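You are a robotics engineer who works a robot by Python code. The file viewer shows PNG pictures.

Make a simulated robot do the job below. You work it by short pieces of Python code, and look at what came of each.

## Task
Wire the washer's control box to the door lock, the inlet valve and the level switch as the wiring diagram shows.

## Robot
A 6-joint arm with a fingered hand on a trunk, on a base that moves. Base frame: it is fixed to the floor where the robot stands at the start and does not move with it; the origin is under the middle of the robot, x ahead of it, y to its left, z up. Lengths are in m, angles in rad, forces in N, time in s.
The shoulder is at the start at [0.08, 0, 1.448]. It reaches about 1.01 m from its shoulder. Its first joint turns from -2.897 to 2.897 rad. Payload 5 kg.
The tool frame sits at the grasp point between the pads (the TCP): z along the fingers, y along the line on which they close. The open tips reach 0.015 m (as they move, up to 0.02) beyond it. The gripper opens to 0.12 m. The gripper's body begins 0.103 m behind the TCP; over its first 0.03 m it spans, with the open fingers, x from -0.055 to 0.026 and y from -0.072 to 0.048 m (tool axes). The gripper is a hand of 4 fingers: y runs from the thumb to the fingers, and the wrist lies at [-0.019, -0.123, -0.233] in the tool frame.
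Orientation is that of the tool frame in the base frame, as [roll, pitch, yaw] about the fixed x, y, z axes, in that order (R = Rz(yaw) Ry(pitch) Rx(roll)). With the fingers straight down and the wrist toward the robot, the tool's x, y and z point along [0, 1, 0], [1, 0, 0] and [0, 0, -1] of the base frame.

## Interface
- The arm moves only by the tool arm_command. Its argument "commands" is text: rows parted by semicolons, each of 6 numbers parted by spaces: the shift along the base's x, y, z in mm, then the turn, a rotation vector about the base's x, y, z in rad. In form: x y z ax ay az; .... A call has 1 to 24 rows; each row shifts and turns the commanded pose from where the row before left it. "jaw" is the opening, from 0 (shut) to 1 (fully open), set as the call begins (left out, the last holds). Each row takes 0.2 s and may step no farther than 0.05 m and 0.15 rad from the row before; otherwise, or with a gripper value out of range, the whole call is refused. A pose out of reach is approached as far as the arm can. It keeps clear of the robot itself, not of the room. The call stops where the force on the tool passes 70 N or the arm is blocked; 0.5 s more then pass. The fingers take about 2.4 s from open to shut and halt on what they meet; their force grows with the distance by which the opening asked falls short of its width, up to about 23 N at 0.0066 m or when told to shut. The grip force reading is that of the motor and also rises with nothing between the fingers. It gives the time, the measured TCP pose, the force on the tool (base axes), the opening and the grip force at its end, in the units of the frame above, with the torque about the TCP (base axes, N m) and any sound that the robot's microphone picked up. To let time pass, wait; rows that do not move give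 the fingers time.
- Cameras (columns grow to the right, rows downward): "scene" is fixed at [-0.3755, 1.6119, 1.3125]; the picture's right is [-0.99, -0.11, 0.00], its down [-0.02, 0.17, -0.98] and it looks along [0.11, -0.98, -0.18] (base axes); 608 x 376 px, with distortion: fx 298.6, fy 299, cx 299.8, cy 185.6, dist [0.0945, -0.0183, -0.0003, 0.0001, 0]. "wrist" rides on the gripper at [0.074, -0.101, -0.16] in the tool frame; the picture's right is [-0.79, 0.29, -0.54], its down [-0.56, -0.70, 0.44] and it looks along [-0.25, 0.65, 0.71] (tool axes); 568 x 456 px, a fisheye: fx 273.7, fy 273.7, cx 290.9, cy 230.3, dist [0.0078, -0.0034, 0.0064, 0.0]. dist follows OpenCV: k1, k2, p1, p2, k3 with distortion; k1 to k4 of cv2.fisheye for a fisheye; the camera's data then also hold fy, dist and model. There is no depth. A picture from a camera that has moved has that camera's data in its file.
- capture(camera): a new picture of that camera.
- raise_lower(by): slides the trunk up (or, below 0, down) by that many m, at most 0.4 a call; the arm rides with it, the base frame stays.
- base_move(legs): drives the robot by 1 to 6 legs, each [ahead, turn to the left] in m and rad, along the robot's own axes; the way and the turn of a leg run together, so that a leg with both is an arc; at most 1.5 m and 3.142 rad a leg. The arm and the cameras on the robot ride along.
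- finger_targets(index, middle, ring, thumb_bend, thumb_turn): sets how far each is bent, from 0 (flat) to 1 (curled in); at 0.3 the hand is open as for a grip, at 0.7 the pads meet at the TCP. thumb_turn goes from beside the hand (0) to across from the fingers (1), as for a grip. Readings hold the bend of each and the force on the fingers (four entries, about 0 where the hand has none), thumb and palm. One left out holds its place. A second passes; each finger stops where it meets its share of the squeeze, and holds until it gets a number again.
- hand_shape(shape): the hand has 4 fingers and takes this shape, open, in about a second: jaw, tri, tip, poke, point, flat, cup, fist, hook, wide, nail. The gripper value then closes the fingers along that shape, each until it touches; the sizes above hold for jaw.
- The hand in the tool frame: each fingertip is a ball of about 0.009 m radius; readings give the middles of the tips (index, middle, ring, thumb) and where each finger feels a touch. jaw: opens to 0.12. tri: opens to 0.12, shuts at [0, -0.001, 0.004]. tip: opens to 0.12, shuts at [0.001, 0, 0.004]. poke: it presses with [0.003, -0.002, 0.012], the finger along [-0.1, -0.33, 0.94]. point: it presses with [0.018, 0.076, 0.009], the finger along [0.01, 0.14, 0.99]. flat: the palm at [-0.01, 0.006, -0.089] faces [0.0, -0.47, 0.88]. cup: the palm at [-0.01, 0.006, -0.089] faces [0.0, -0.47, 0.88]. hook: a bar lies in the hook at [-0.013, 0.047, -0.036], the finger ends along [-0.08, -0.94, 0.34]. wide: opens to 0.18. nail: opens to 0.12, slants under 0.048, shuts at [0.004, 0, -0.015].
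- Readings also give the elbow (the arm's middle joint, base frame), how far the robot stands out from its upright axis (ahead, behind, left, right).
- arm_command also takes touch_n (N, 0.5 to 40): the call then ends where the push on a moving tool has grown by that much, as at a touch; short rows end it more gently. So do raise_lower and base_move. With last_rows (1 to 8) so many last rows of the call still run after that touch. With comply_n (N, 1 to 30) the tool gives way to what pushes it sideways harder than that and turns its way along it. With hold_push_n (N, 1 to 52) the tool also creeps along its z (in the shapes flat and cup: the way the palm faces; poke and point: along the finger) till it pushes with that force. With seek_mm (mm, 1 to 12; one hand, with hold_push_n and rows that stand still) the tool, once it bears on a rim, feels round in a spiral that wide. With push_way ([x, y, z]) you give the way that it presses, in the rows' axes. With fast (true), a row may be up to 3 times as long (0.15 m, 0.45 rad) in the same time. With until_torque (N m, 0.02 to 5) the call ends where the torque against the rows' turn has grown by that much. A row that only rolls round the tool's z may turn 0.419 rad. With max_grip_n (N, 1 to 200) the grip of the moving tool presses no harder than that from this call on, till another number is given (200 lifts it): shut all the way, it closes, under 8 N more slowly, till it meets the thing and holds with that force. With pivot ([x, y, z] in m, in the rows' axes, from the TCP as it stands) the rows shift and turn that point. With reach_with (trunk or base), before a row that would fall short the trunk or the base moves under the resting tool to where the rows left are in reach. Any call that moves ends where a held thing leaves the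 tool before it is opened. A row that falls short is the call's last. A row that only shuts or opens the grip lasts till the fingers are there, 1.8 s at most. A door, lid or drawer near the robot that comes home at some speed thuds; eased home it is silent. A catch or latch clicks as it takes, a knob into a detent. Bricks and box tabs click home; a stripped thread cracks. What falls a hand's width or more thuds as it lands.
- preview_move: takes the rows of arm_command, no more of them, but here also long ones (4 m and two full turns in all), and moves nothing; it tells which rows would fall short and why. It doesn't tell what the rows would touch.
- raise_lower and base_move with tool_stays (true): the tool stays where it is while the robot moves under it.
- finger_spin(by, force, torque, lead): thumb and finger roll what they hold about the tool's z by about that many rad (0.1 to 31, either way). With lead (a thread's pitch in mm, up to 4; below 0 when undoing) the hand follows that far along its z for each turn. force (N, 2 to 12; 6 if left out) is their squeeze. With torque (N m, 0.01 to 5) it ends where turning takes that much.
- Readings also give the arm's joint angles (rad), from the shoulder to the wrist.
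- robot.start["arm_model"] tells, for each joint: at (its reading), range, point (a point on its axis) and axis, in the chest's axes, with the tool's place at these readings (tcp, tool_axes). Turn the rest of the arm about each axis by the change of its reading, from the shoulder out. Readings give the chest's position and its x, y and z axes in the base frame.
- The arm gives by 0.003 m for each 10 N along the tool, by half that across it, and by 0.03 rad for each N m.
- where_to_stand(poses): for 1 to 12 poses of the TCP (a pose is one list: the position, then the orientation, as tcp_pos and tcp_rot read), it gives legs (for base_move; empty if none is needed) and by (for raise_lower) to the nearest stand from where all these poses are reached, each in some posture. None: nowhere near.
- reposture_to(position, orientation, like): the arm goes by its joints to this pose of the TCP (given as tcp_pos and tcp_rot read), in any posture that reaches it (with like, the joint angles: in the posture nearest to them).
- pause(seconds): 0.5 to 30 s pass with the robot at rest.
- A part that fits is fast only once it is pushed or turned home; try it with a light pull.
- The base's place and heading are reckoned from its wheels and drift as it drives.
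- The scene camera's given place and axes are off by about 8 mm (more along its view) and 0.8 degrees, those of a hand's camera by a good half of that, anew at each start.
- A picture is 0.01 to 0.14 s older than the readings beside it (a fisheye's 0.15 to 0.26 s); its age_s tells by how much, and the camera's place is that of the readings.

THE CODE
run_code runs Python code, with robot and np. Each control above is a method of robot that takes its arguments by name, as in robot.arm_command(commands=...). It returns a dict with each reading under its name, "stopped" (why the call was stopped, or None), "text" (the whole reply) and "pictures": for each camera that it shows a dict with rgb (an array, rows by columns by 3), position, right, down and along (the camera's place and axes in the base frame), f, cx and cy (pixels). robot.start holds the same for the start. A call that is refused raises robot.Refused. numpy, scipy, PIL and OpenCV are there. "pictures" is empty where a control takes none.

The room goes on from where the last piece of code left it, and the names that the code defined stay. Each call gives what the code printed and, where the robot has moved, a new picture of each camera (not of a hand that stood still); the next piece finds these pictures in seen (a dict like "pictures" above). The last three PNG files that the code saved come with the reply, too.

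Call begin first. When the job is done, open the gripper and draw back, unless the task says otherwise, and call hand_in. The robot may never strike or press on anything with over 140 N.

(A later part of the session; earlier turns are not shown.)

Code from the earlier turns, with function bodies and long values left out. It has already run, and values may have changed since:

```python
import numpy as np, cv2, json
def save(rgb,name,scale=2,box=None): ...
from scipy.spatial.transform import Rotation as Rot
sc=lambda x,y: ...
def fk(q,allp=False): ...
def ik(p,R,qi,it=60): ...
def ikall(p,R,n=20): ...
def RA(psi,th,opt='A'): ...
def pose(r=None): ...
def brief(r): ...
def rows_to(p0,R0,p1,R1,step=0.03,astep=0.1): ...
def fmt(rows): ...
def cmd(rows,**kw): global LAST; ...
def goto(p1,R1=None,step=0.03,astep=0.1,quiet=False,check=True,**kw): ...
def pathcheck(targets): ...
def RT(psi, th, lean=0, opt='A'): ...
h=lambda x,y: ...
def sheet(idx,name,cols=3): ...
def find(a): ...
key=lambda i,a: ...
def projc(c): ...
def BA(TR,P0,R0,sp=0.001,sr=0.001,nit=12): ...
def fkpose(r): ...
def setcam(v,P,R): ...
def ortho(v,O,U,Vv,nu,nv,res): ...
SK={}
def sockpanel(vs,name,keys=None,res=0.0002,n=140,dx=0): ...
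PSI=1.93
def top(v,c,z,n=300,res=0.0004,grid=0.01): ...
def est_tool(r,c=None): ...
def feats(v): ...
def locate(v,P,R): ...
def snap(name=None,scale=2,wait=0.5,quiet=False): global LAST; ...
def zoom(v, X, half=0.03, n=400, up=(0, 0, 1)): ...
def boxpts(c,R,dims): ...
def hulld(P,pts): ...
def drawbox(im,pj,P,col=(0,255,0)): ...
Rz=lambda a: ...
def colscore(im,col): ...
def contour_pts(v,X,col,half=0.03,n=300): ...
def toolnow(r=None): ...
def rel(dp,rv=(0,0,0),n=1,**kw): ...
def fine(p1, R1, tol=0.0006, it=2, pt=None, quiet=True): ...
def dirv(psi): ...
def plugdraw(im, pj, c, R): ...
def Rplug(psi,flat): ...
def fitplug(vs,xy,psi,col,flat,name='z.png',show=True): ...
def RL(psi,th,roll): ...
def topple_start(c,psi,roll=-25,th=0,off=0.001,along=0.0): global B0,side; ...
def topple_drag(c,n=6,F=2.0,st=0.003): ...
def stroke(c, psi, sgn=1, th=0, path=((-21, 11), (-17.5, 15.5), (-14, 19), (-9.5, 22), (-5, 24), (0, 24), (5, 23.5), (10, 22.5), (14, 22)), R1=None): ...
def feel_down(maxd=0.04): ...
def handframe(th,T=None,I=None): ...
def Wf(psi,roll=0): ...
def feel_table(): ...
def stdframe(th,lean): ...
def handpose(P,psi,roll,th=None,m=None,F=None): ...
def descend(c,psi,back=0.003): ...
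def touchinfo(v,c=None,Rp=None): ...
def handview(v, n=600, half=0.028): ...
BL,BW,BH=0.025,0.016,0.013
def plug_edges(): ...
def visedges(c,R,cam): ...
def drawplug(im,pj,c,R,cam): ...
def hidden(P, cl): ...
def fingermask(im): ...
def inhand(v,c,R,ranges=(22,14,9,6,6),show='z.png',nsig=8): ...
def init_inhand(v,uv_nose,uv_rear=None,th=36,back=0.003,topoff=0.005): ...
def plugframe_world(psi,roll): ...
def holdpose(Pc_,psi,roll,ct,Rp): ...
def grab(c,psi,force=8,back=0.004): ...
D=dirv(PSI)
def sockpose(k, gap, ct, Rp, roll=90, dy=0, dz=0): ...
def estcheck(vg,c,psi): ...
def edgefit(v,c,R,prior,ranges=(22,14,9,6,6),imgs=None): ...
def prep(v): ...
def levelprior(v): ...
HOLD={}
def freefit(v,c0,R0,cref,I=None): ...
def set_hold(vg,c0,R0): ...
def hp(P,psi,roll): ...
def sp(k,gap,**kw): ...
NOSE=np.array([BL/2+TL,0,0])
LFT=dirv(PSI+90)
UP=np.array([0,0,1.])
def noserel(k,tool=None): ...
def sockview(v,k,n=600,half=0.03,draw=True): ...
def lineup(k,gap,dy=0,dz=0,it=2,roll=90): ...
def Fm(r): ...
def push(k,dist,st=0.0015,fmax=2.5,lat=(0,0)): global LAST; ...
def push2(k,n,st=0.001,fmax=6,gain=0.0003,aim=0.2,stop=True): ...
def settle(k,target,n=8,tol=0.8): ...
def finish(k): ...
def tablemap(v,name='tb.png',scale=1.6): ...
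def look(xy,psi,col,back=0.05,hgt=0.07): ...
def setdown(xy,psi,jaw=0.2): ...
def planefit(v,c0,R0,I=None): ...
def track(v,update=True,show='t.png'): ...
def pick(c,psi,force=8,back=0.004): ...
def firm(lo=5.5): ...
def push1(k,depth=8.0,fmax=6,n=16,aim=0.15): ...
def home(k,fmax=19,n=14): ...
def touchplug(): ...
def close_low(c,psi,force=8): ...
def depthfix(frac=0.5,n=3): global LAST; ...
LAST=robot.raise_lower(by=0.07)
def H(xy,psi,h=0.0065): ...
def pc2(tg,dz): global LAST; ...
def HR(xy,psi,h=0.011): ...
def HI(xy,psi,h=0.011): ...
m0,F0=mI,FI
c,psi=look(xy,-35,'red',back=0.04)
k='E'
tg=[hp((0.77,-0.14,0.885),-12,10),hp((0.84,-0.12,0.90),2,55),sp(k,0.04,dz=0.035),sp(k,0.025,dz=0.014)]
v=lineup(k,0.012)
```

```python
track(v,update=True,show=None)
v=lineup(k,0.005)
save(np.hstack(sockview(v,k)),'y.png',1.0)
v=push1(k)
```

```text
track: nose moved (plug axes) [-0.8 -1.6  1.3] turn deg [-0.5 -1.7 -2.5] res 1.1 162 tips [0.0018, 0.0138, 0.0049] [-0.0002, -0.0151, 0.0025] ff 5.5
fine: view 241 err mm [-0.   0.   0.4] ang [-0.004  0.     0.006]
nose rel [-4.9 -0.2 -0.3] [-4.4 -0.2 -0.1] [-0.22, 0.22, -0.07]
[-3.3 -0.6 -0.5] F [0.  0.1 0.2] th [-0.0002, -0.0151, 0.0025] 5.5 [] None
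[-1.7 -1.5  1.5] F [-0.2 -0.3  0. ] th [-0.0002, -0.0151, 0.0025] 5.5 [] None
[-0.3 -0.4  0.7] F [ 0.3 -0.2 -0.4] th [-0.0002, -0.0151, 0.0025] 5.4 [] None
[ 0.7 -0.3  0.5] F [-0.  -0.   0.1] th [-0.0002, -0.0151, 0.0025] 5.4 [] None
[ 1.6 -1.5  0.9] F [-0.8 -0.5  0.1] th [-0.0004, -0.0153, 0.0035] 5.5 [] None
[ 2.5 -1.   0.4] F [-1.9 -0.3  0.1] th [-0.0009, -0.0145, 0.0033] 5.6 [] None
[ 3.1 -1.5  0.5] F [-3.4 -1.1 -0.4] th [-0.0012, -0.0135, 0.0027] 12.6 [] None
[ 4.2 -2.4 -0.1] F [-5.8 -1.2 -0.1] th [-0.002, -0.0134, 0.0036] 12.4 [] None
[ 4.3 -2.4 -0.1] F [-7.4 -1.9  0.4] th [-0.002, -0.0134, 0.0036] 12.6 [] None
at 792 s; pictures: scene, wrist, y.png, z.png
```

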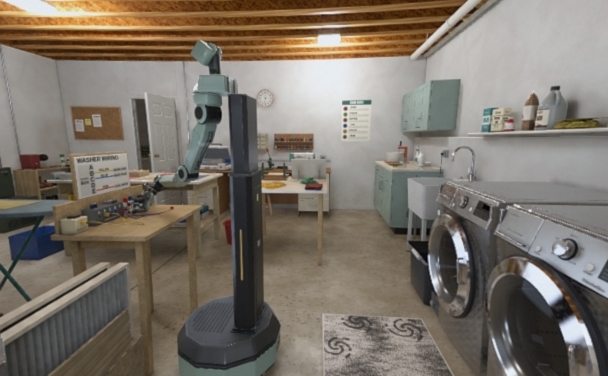

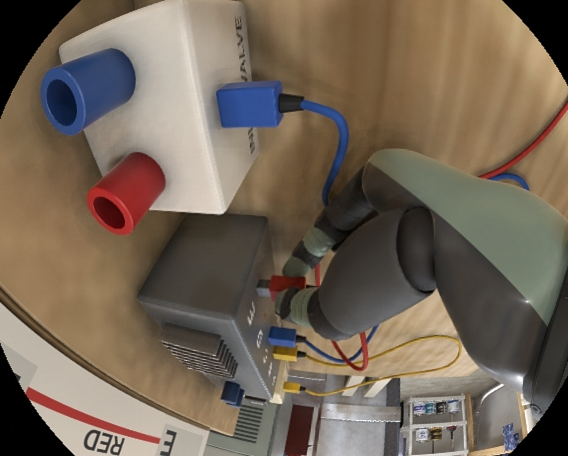

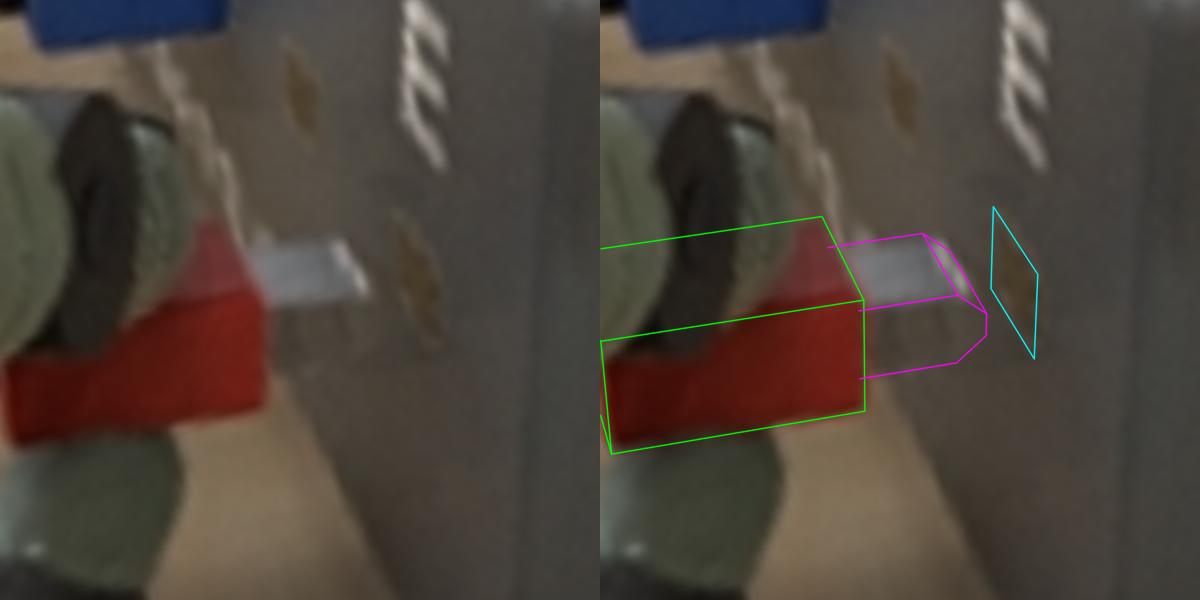

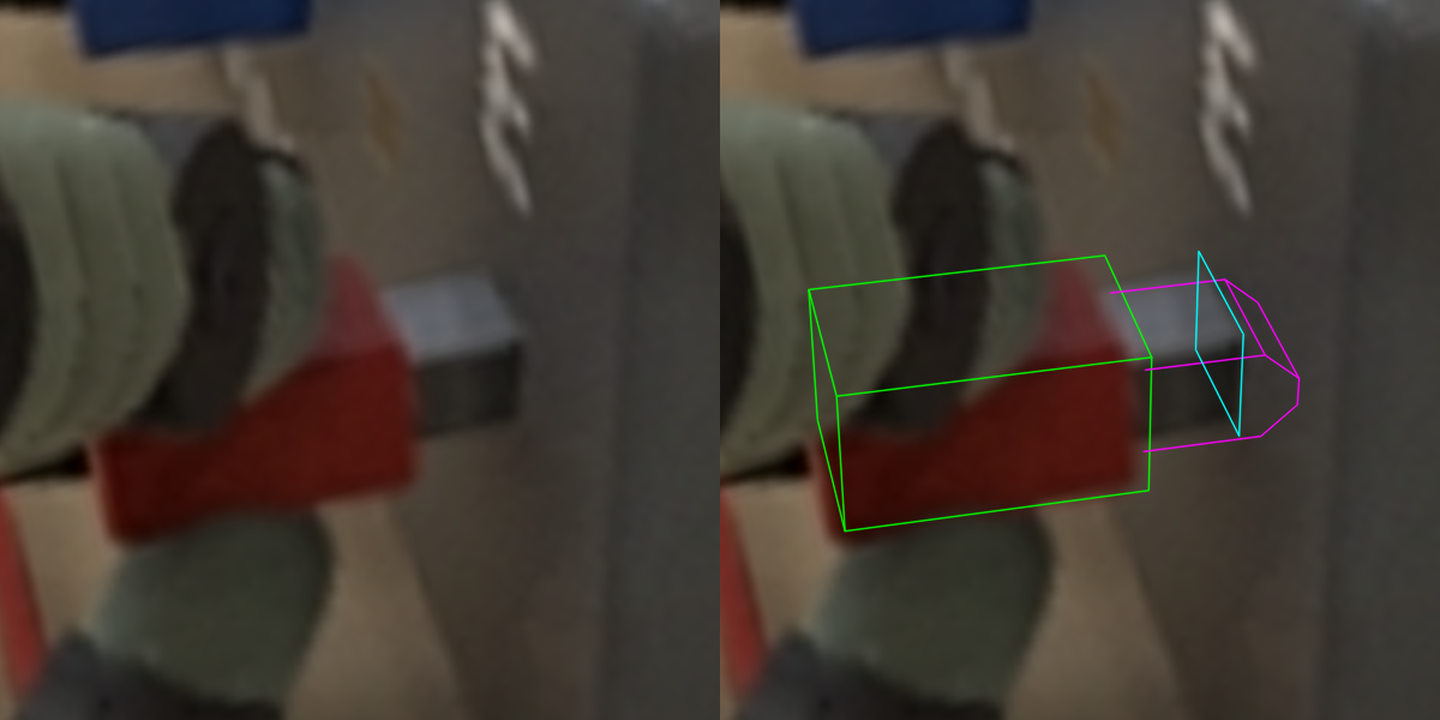

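```python
for d in [(-0.002,0.0008),(-0.002,0.0008),(-0.002,0.0004),(-0.004,0)]:
    r=cmd([np.r_[(D*d[0]+LFT*d[1])*1000,0,0,0]]+[np.zeros(6)]*3);print(noserel(k).round(1),Fm(r).round(1),r['finger forces'],r['fingertips'][0],r['fingertips'][3])
v=snap();track(v,update=False);touchplug()
I=prep(v);c2,R2,T2,e2=freefit(v,HOLD['c'],HOLD['R'],HOLD['anchor'],I)
Rf=R2@HOLD['bR'];cf=c2+R2@HOLD['bc']
print('free: turn',np.degrees(Rot.from_matrix(HOLD['R'].T@Rf).as_rotvec()).round(1),'nose',(HOLD['R'].T@(cf+Rf@NOSE-HOLD['c']-HOLD['R']@NOSE)*1000).round(1),e2)
save(np.hstack(sockview(v,k)),'z.png',1.2)
```

```text
[ 4.  -0.9  0.9] [-5.5 -2.4 -0. ] [12.9, 0.0, 0.1, 0.0, 12.7, 0.0] [0.0018, 0.0138, 0.0049] [-0.0001, -0.0136, 0.0029]
[ 3.4 -0.3  0. ] [-3.9 -1.8  0. ] [12.9, 0.0, 0.0, 0.0, 12.6, 0.0] [0.0018, 0.0138, 0.0049] [-0.0001, -0.0136, 0.0029]
[2.8 1.3 0.5] [-1.  -1.5 -0.3] [6.1, 0.1, 0.0, 0.0, 5.6, 0.0] [0.0018, 0.0138, 0.0049] [-0.0004, -0.0148, 0.0032]
[-2.4  1.1  1. ] [-0.  -0.  -0.3] [5.9, 0.0, 0.0, 0.0, 5.6, 0.0] [0.0018, 0.0138, 0.0049] [-0.0002, -0.0144, 0.0029]
view 243 tool [ 0.9314 -0.118   0.871 ] (25, 0.63, array([ 0.3,  0.2, -0.4, -0.2,  0.3, -0.1]))
track: nose moved (plug axes) [-1.2 -2.5  2. ] turn deg [-0.8 -3.1 -4.5] res 1.7 144 tips [0.0018, 0.0138, 0.0049] [-0.0002, -0.0144, 0.0029] ff 5.9
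touches in plug frame [array([-3. ,  6.9, -4.4]), array([-3.1, -5.7, -3.4])] [5.9, 0.1, 0.0, 0.0, 5.7, 0.1]
free: turn [-2.6 -0.3 -3.2] nose [-0.  -0.8  1.2] 1.33618456954028
at 796 s; pictures: scene, wrist, t.png, z.png
```

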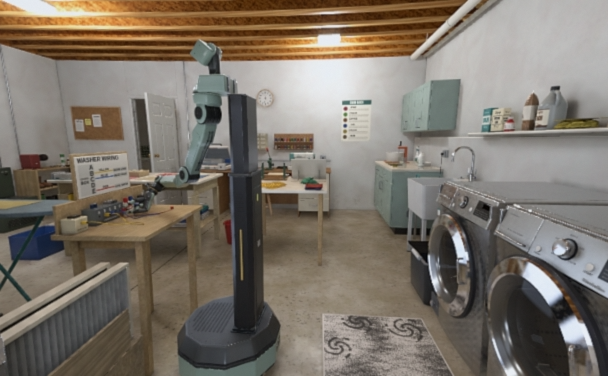

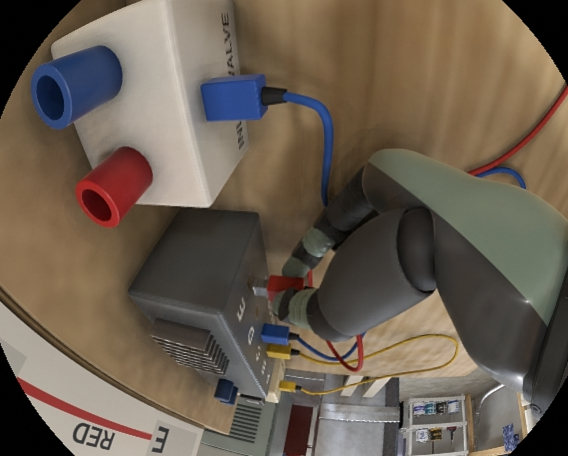

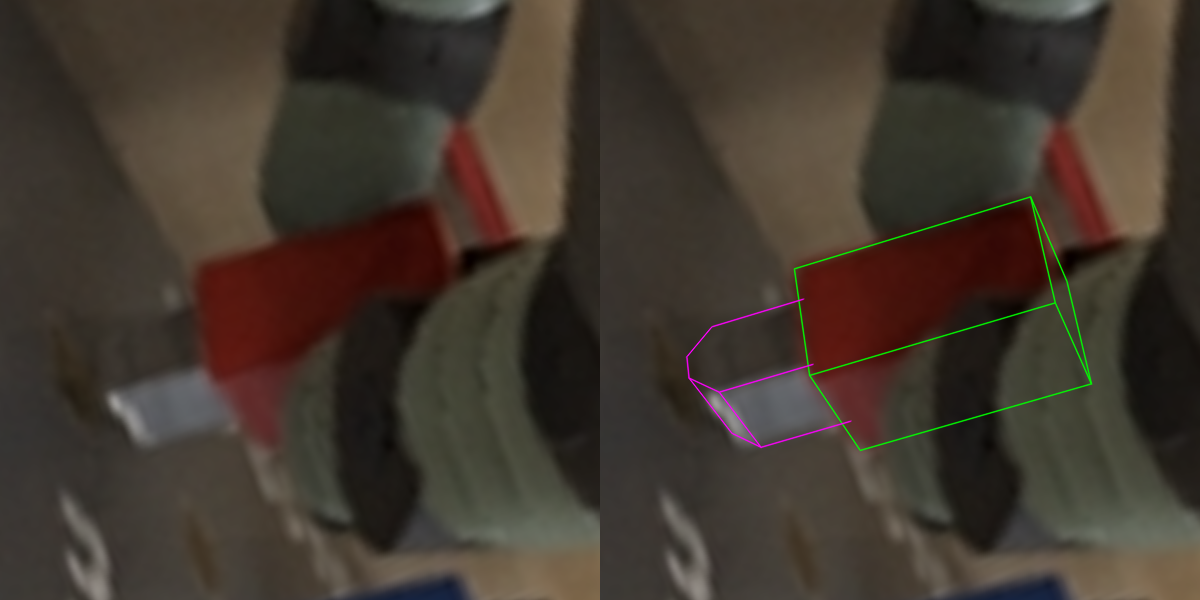

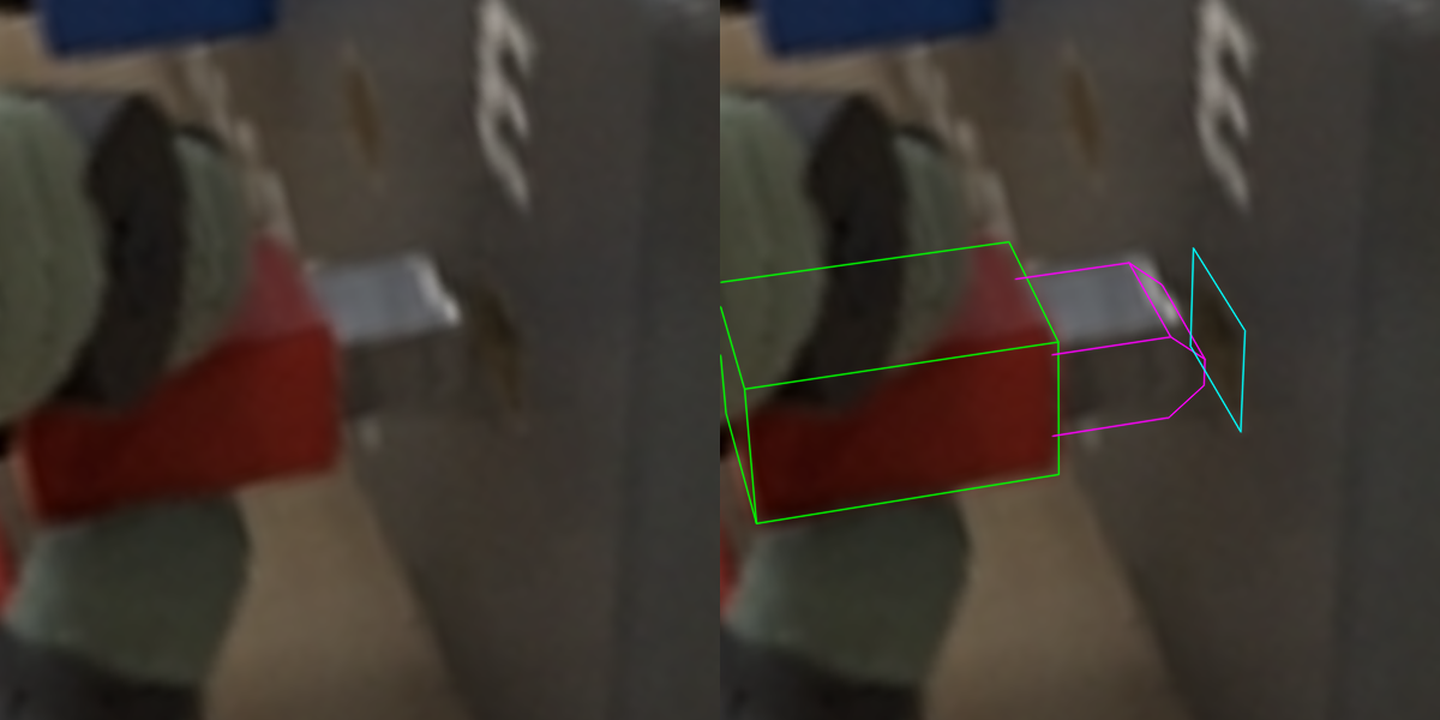

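```python
cp,Rp,_,_=planefit(v,HOLD['c0'],HOLD['R0'],I)
Rm=Rot.from_matrix([Rp,Rf,Rf]).mean().as_matrix();cm=(cp+2*cf)/3
cm,Rm,_,e=planefit(v,cm,Rm,I)
print('total turn',np.degrees(Rot.from_matrix(HOLD['R0'].T@Rm).as_rotvec()).round(1),e)
HOLD.update(c=cm,R=Rm,c0=cm,R0=Rm)
rel(-D*0.002,n=2)
v=lineup(k,0.004);track(v,update=False)
save(np.hstack(sockview(v,k)),'y.png',1.0)
def creep(k,fmax=3.5,depth=8,n=14,a=0.001):
    for i in range(n):
        r=cmd([np.r_[D*a*1000,0,0,0]]+[np.zeros(6)]*3);f=Fm(r)
        snd=[l for l in r['text'].split('\n') if 'heard' in l]
        print(noserel(k).round(1),'F',f.round(1),'T',r['ft_torque'],r['finger forces'][0],snd,r['stopped'])
        if r['stopped'] or snd or -f[0]>fmax or noserel(k)[0]>depth: break
    v=snap(quiet=True);print('vision',noserel(k,v['tool']).round(1));save(np.hstack(sockview(v,k)),'z.png',1.2);return v
v=creep(k)
```

```text
total turn [-2.3 -2.4 -5.4] 1.642819580531384
fine: view 246 err mm [ 0.8 -0.7 -0.9] ang [ 0.001  0.003 -0.006]
nose rel [-4.8  0.9  0.9] [-4.5  0.5  1.9] [0.08, -0.15, -0.21]
track: nose moved (plug axes) [-0.1  0.1 -0. ] turn deg [0.  0.1 0.1] res 1.1 171 tips [0.0018, 0.0138, 0.0049] [-0.0002, -0.0144, 0.0029] ff 5.9
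[-4.1  1.4  0.9] F [ 0.  -0.  -0.1] T [-0.02, 0.01, 0.01] 5.9 [] None
[-2.8  1.2  0.7] F [ 0.   0.2 -0. ] T [0.04, 0.01, -0.01] 6.0 [] None
[-1.8 -0.4  0.8] F [ 0.   0.2 -0.3] T [0.04, 0.01, 0.0] 5.8 [] None
[-0.7  1.4  1.4] F [-0.1 -0.1  0. ] T [0.0, -0.01, -0.01] 5.9 [] None
[ 0.  -0.6  1.1] F [ 0.2 -0.2  0.4] T [-0.04, 0.0, 0.02] 5.9 [] None
[1.8 1.  1.1] F [-0.3 -0.3 -0.2] T [-0.02, 0.0, 0.0] 5.9 [] None
[2.6 0.7 0.7] F [-1.1 -0.6 -0.3] T [-0.03, 0.01, -0.03] 6.1 [] None
[3.  0.4 0.5] F [-1.7 -0.7 -0.6] T [-0.02, 0.02, 0.02] 6.1 [] None
[4.1 0.3 1.6] F [-2.6 -0.8 -0.3] T [-0.01, 0.02, 0.04] 11.4 [] None
[4.2 0.4 1.6] F [-2.7 -0.5 -0.3] T [-0.02, 0.01, 0.02] 12.5 [] None
[ 5.5 -0.3  0.8] F [-4.  -0.5 -0.5] T [0.01, 0.01, 0.01] 12.7 [] None
vision [ 5.2 -0.4  0.5]
at 811 s; pictures: scene, wrist, t.png, y.png, z.png
```

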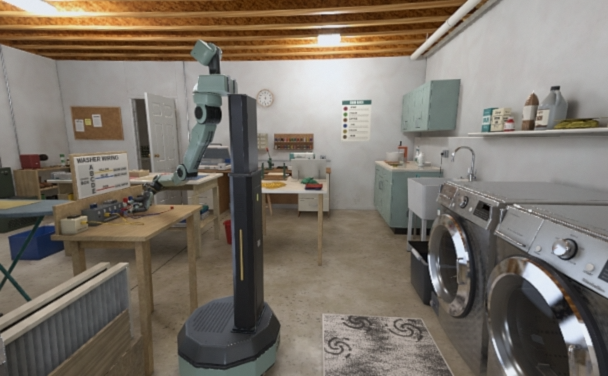

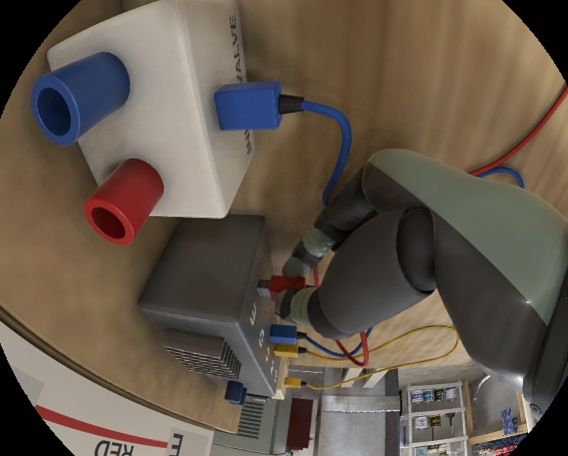

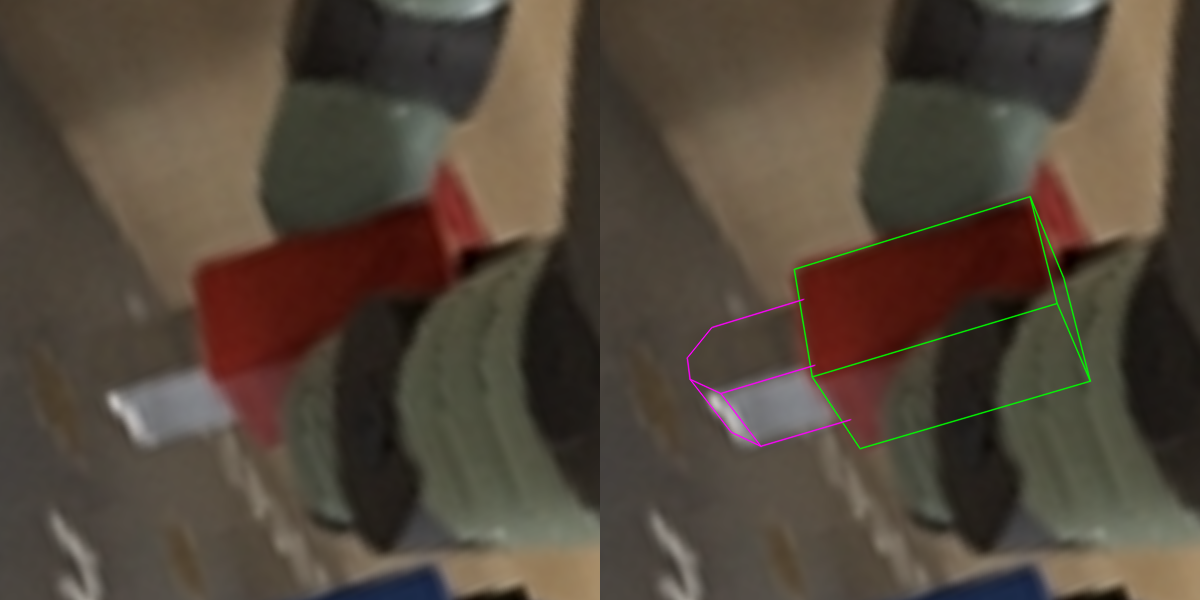

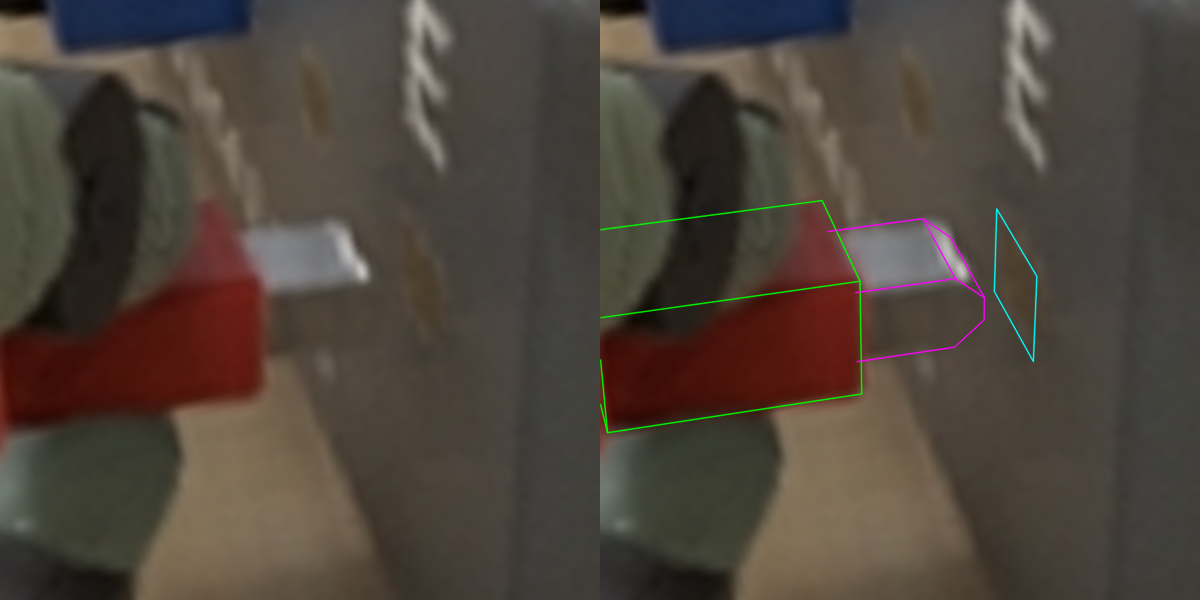

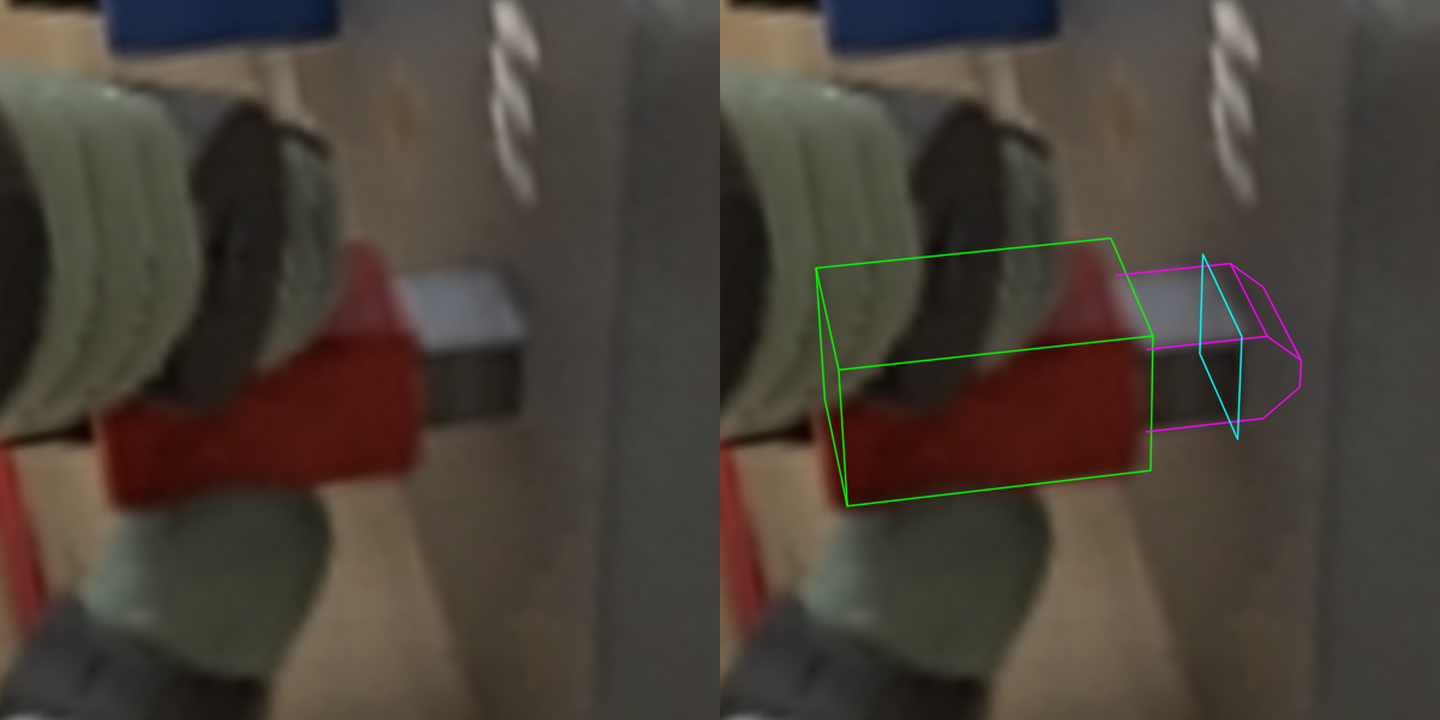

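```python
v=creep(k,fmax=7,depth=9,n=6)
```

```text
[ 5.6 -0.1  0.9] F [-5.3 -1.1  0.2] T [0.02, -0.04, 0.04] 12.6 [] None
[ 7.  -0.5  1.2] F [-6.1 -1.6  0. ] T [0.03, 0.03, -0.01] 12.7 [] None
[ 8.3 -0.7  1.3] F [-5.5 -1.4  0. ] T [0.01, 0.05, 0.0] 12.7 [] None
[ 9.3 -0.3  1.3] F [-6.3 -1.6 -0.4] T [-0.01, 0.02, 0.01] 12.7 [] None
vision [ 9.4 -0.5  1.6]
at 815 s; pictures: scene, wrist, z.png
```

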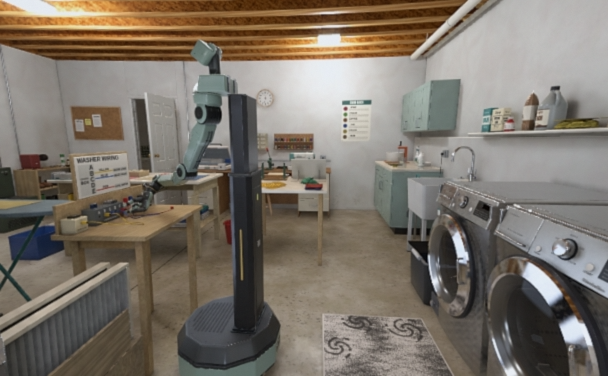

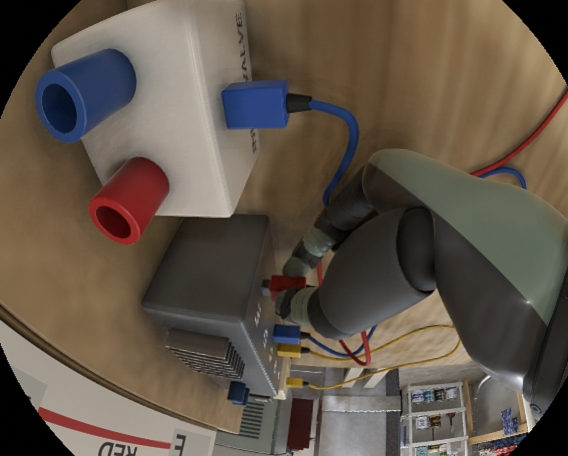

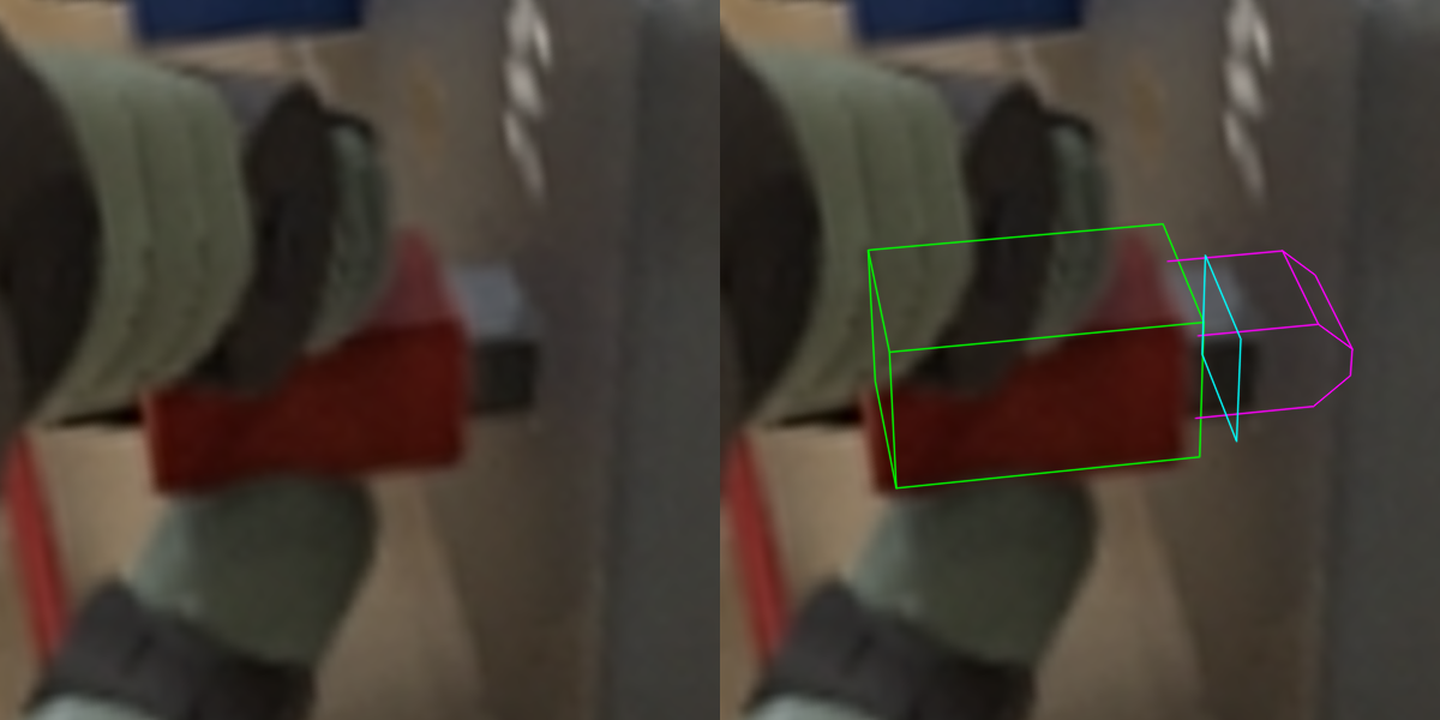

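```python
ok=home(k);print(ok)
```

```text
[-5.9 -1.7 -0.4] [16.8, 0.0, 0.0, 0.0, 16.0, 0.1]
[ 9.4 -0.6  0.5] F [-7.  -1.9 -0.4] th [-0.0016, -0.0118, 0.0025] 16.7 [] None
[10.5 -1.3  0. ] F [-7.7 -1.7  0.1] th [-0.0026, -0.012, 0.0039] 16.3 [] None
[10.2 -2.2 -0.4] F [-10.8  -2.3   0.6] th [-0.0026, -0.012, 0.0039] 16.1 [] None
[ 9.9 -2.  -0.1] F [-11.8  -3.    0.2] th [-0.0026, -0.012, 0.0039] 16.6 [] None
[10.7 -2.3 -0.7] F [-12.8  -2.6   1. ] th [-0.0039, -0.0116, 0.0026] 16.1 [] None
[12.5 -2.4  0.2] F [-14.3  -3.7   0.4] th [-0.0046, -0.0114, 0.0026] 17.0 [] None
[12.6 -3.   0.4] F [-14.6  -3.5  -0.4] th [-0.0055, -0.0105, 0.0026] 17.0 [] None
[14.7 -4.7  1.2] F [-15.2  -3.8   0.9] th [-0.0047, -0.0105, 0.0024] 16.7 [] None
[14.7 -4.1  0.8] F [-16.4  -4.6   2. ] th [-0.0062, -0.0103, 0.0022] 16.6 [] None
[16.1 -4.   1.3] F [-17.3  -3.5   1.2] th [-0.0066, -0.0099, 0.0023] 17.0 [] None
[16.5 -4.6  1.2] F [-18.7  -4.2   0.7] th [-0.0066, -0.0099, 0.0023] 17.4 [] None
[17.2 -5.   1.5] F [-18.8  -3.4   0.8] th [-0.0078, -0.0101, 0.0023] 17.3 [] None
[18.2 -4.1  1.8] F [-19.8  -4.2   0.4] th [-0.0079, -0.0086, 0.0012] 17.5 [] None
False
at 825 s; pictures: scene, wrist, a.png
```

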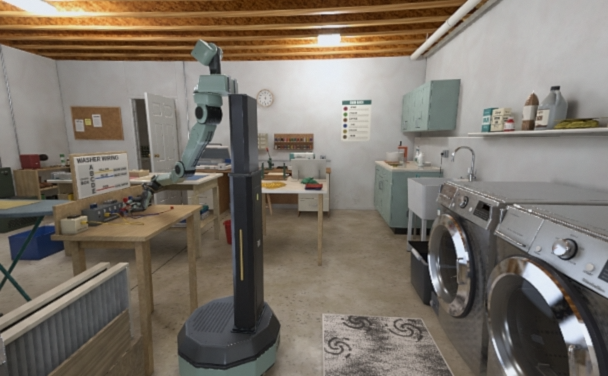

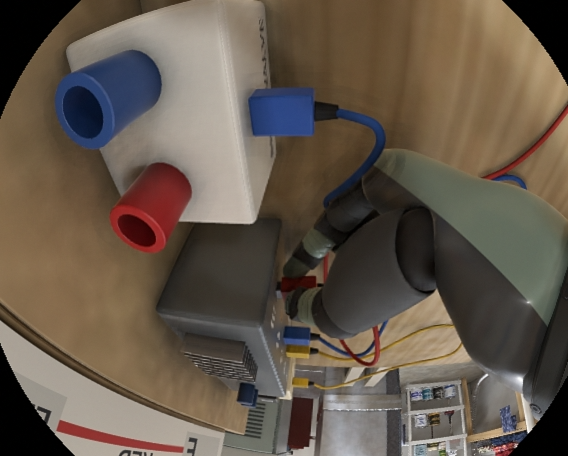

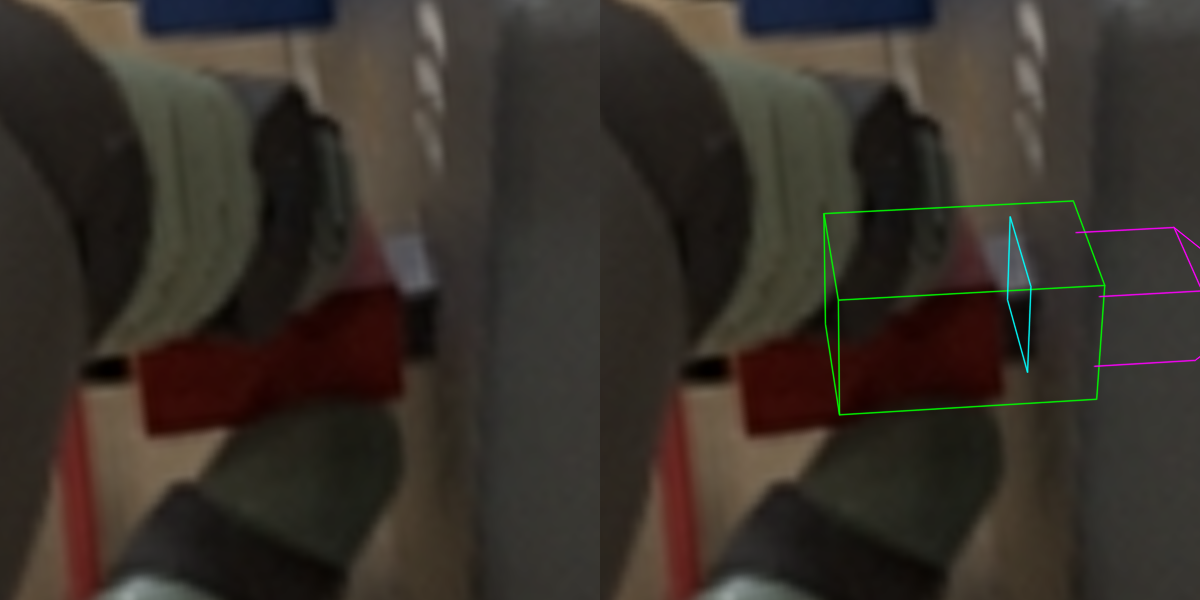

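```python
for i in range(8):
    f=Fm(LAST)
    if -f[0]<2: break
    r=cmd([np.r_[(-D*0.0018+LFT*0.0004)*1000,0,0,0]]+[np.zeros(6)]*2)
    print(noserel(k).round(1),Fm(r).round(1),r['finger forces'],r['fingertips'][0],r['fingertips'][3])
r=cmd([np.zeros(6)]*3,jaw=0.0,max_grip_n=10)
settle(k,-0.5,n=5)
v=snap(quiet=True);print(LAST['touch'],LAST['finger forces']);save(np.hstack(sockview(v,k)),'z.png',1.2)
```

```text
[18.3 -5.2  1.6] [-16.4  -3.9  -0.1] [18.1, 0.1, 0.0, 0.1, 18.6, 0.0] [0.0017, 0.0143, 0.006] [-0.0077, -0.0099, 0.0025]
[17.9 -5.   1.7] [-13.7  -4.5  -0.7] [18.4, 0.1, 0.1, 0.0, 18.2, 0.0] [0.0017, 0.0143, 0.006] [-0.0077, -0.0099, 0.0025]
[17.6 -4.   1.9] [-10.   -5.   -1.3] [19.0, 0.0, 0.1, 0.0, 17.9, 0.1] [0.0017, 0.0143, 0.006] [-0.0069, -0.01, 0.0016]
[17.3 -3.9  2.3] [-8.6 -4.6 -1.9] [19.5, 0.0, 0.1, 0.0, 17.4, 0.0] [0.0017, 0.0143, 0.006] [-0.0069, -0.01, 0.0016]
[17.  -3.6  2.6] [-5.5 -4.2 -2.5] [19.8, 0.0, 0.1, 0.0, 16.9, 0.0] [0.0017, 0.0143, 0.006] [-0.0056, -0.0096, 0.0022]
[16.6 -3.1  2.9] [-2.9 -3.8 -2.7] [19.8, 0.0, 0.2, 0.0, 16.9, 0.0] [0.0017, 0.0143, 0.006] [-0.0056, -0.0096, 0.0022]
[15.2 -1.6  2.2] [ 0.2 -3.6 -3. ] [19.9, 0.1, 0.1, 0.0, 16.9, 0.1] [0.0017, 0.0143, 0.006] [-0.0048, -0.0107, 0.0025]
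   [14.6 -2.4  1.9] F [-0.7 -2.7 -1.5] [] None
   [14.7 -2.4  1.5] F [-1.  -1.6 -0.9] [] None
   [15.  -2.7  2.1] F [-1.9 -0.7 -0.8] [] None
   [14.  -1.5  1.3] F [ 0.9 -0.  -1. ] [] None
   [14.1 -1.6  1.6] F [0.5 0.2 0.3] [] None
[[0.0014, 0.008, 0.0055], None, None, [-0.0032, -0.0057, 0.0035]] [7.3, 0.1, 0.1, 0.0, 7.6, 0.0]
at 836 s; pictures: scene, wrist, z.png
```

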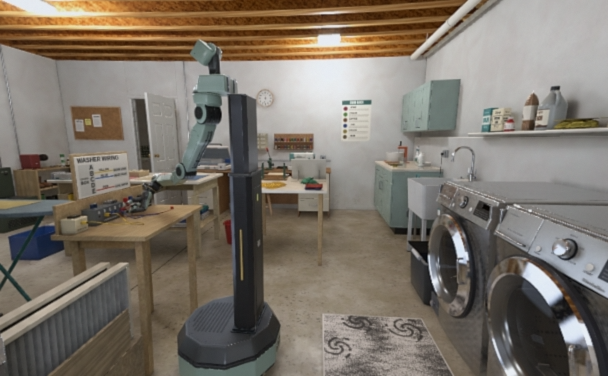

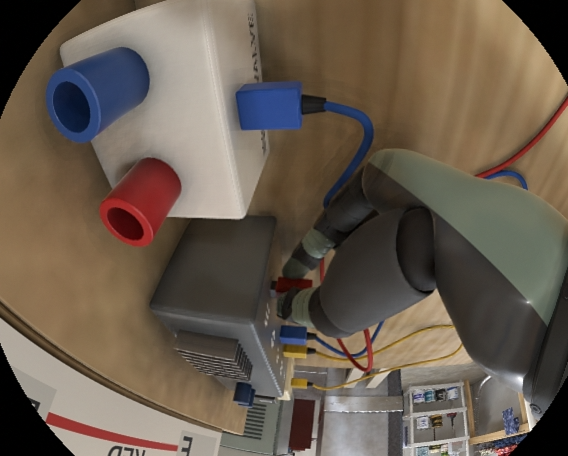

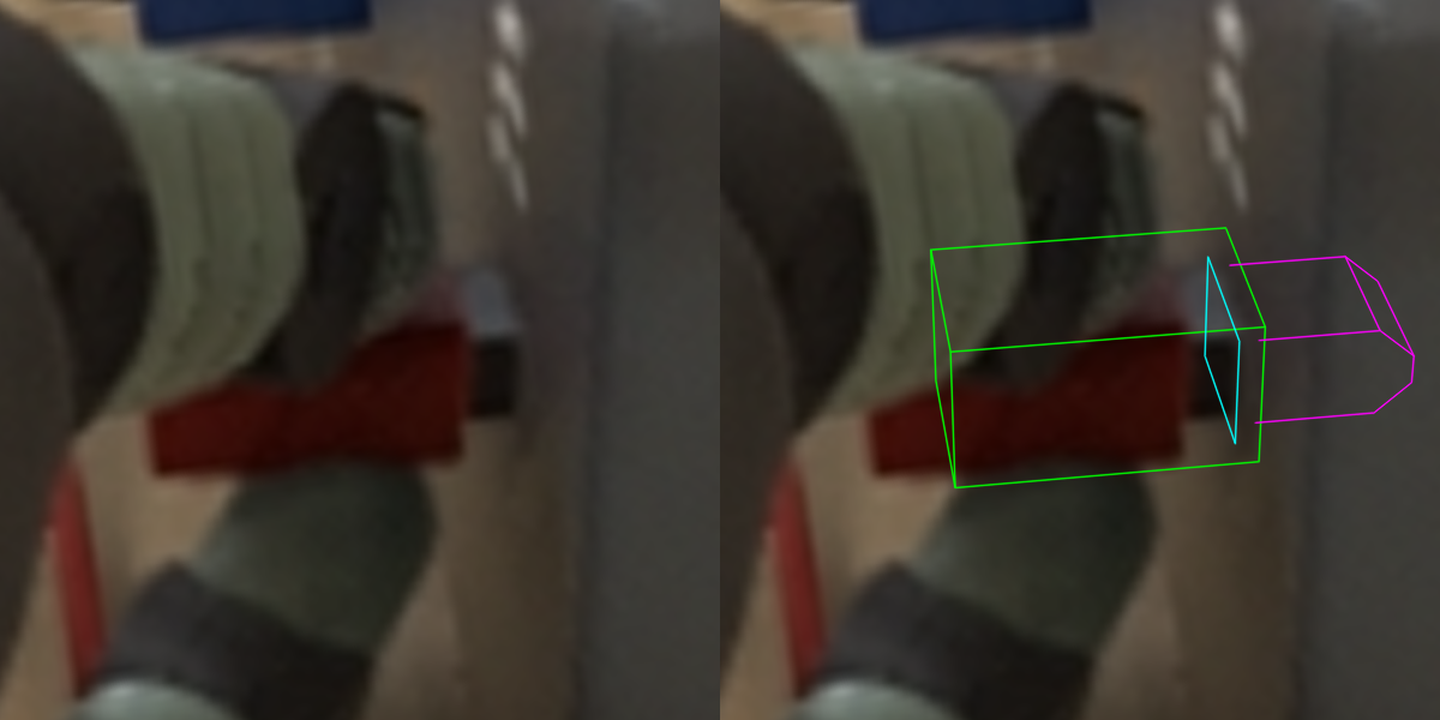

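```python
def sockrel(k,pt,tool):
    p,R=tool;n=p+R@np.array(pt)-SK[k];return (np.array([n@D,n@LFT,n[2]])*1000).round(1)
print('touch',[sockrel(k,LAST['touch'][i],v['tool']) for i in (0,3)])
r=cmd([np.zeros(6)]*3,jaw=0.17);print(r['finger forces'],Fm(r).round(1))
v=snap(quiet=True);print('balls',[sockrel(k,LAST['fingertips'][i],v['tool']) for i in (0,3)])
mid=sockrel(k,m0,v['tool']);print('mid',mid)
d=np.array([-22.0,-0.5,0])-mid
print('move',d)
assert np.abs(d).max()<12
r=rel((D*d[0]+LFT*d[1]+UP*d[2])/1000,n=6,touch_n=3);print(r['stopped'])
v=snap(quiet=True);print('balls',[sockrel(k,LAST['fingertips'][i],v['tool']) for i in (0,3)],LAST['finger forces'],Fm(LAST).round(1))
save(np.hstack(sockview(v,k,draw=False)),'z.png',1.2)
```

```text
touch [array([-14.8,  -6.5,  -6.3]), array([-17.2,  -4.9,   8. ])]
[0.1, 0.0, 0.0, 0.1, 0.1, 0.1] [0.  0.3 0.4]
balls [array([-17.9,  -8. , -16.4]), array([-11.7,  -5.9,  23. ])]
mid [-14.7  -6.9   2.8]
move [-7.3  6.4 -2.8]
None
balls [array([-24.4,  -0.4, -20.7]), array([-19.7,   0.4,  19.2])] [0.0, 0.1, 0.0, 0.1, 0.1, 0.0] [ 0.4 -0.5  1.2]
at 840 s; pictures: scene, wrist, z.png
```

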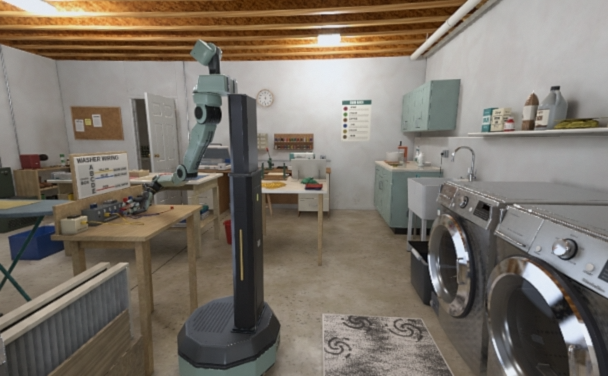

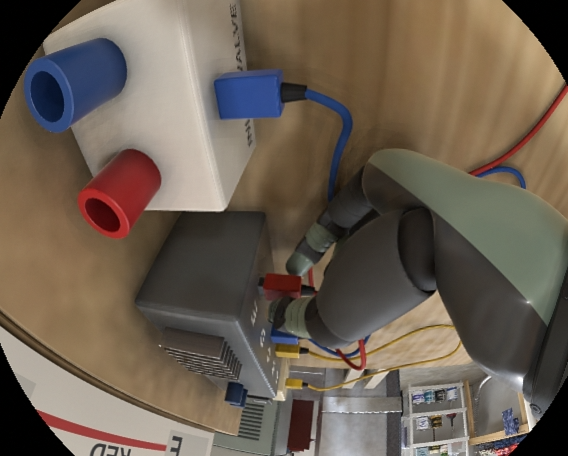

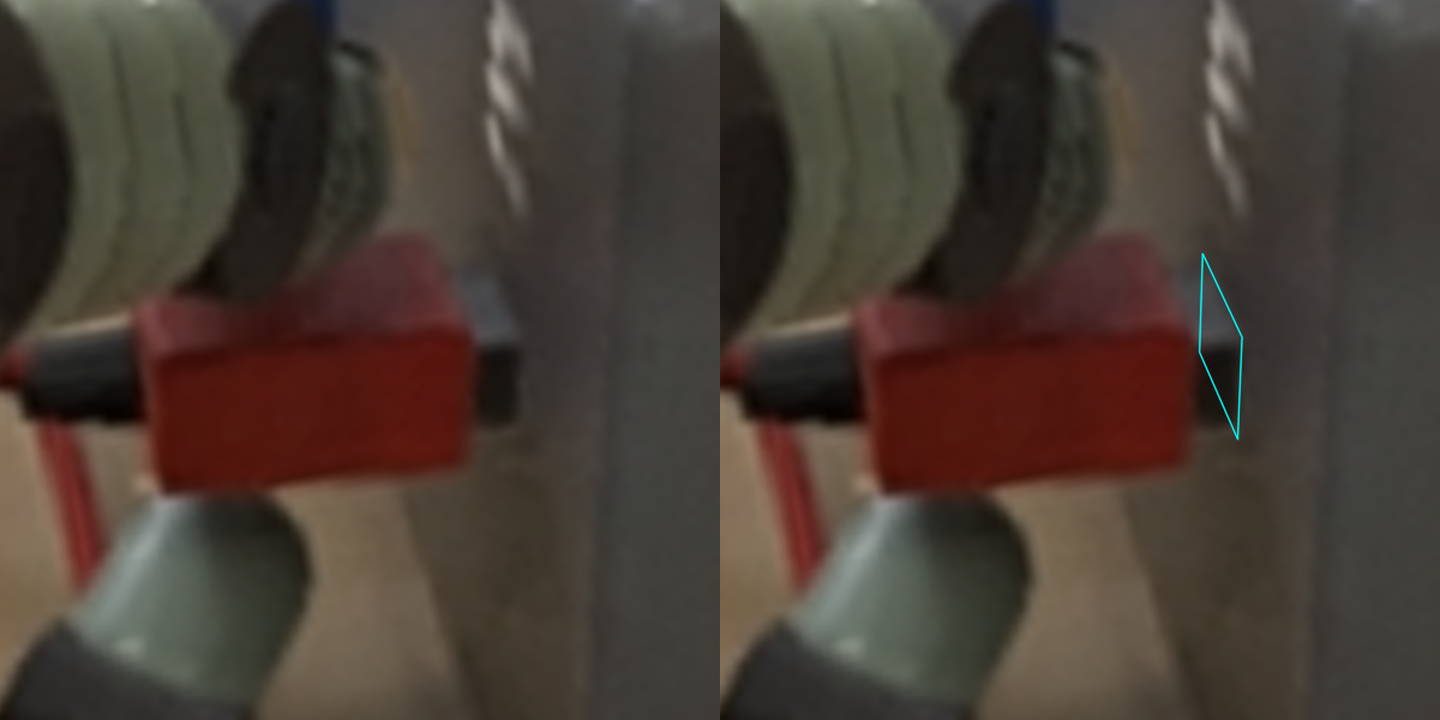

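```python
r=cmd([np.zeros(6)]*5,jaw=0.0,max_grip_n=8);print(r['finger forces'],Fm(r).round(1))
settle(k,-1.0,n=4)
v=snap(quiet=True);print('touch',[sockrel(k,LAST['touch'][i],v['tool']) for i in (0,3)],LAST['finger forces'])
def sethold_sock(k,gap,v):
    p,R=v['tool'];cw=SK[k]-D*(gap+BL/2);HOLD.update(c=R.T@(cw-p),R=R.T@plugframe_world(PSI,90));HOLD.update(c0=HOLD['c'],R0=HOLD['R'])
sethold_sock(k,0.004,v)
def home2(k,fmax=19,n=14,ay=0.0,az=0.0,grip=17):
    r=cmd([np.zeros(6)]*3,jaw=0.0,max_grip_n=grip);f=Fm(r);print(f.round(1),r['finger forces'])
    ok=False
    for i in range(n):
        e=f[1:]-np.array([ay*f[0],az*f[0]]);lat=np.clip(np.where(np.abs(e)>0.4,e,0)*0.0003,-0.0006,0.0006)
        r=cmd([np.r_[(D*0.0015+LFT*lat[0]+UP*lat[1])*1000,0,0,0]]+[np.zeros(6)]*2);f=Fm(r)
        snd=[l for l in r['text'].split('\n') if 'heard' in l]
        t=toolnow()
        print(noserel(k).round(1),'F',f.round(1),'balls',sockrel(k,r['fingertips'][0],t),sockrel(k,r['fingertips'][3],t),r['finger forces'][0],snd,r['stopped'])
        if snd: ok=True
        if r['stopped'] or snd or -f[0]>fmax or abs(r['fingertips'][3][0]-r['fingertips'][0][0])>0.012 or r['finger forces'][0]<3: break
    v=snap(quiet=True);save(np.hstack(sockview(v,k)),'a.png',1);return ok
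ok=home2(k,fmax=18,ay=0.03,az=0.05);print(ok)
```

```text
[9.3, 0.0, 0.1, 0.0, 9.5, 0.0] [-0.4 -0.3  0.4]
touch [array([-22.6,  -1. ,  -6.8]), array([-19.7,   0.1,   6.5])] [9.3, 0.0, 0.1, 0.1, 9.6, 0.0]
[-1.9  0.4  0.4] [18.3, 0.1, 0.0, 0.1, 19.9, 0.0]
[ 8.1  0.9 -0.8] F [-5.1  1.3  0.4] balls [-13.   -7.  -13.5] [-20.2   0.2  13. ] 18.3 [] None
False
at 845 s; pictures: scene, wrist, a.png
```

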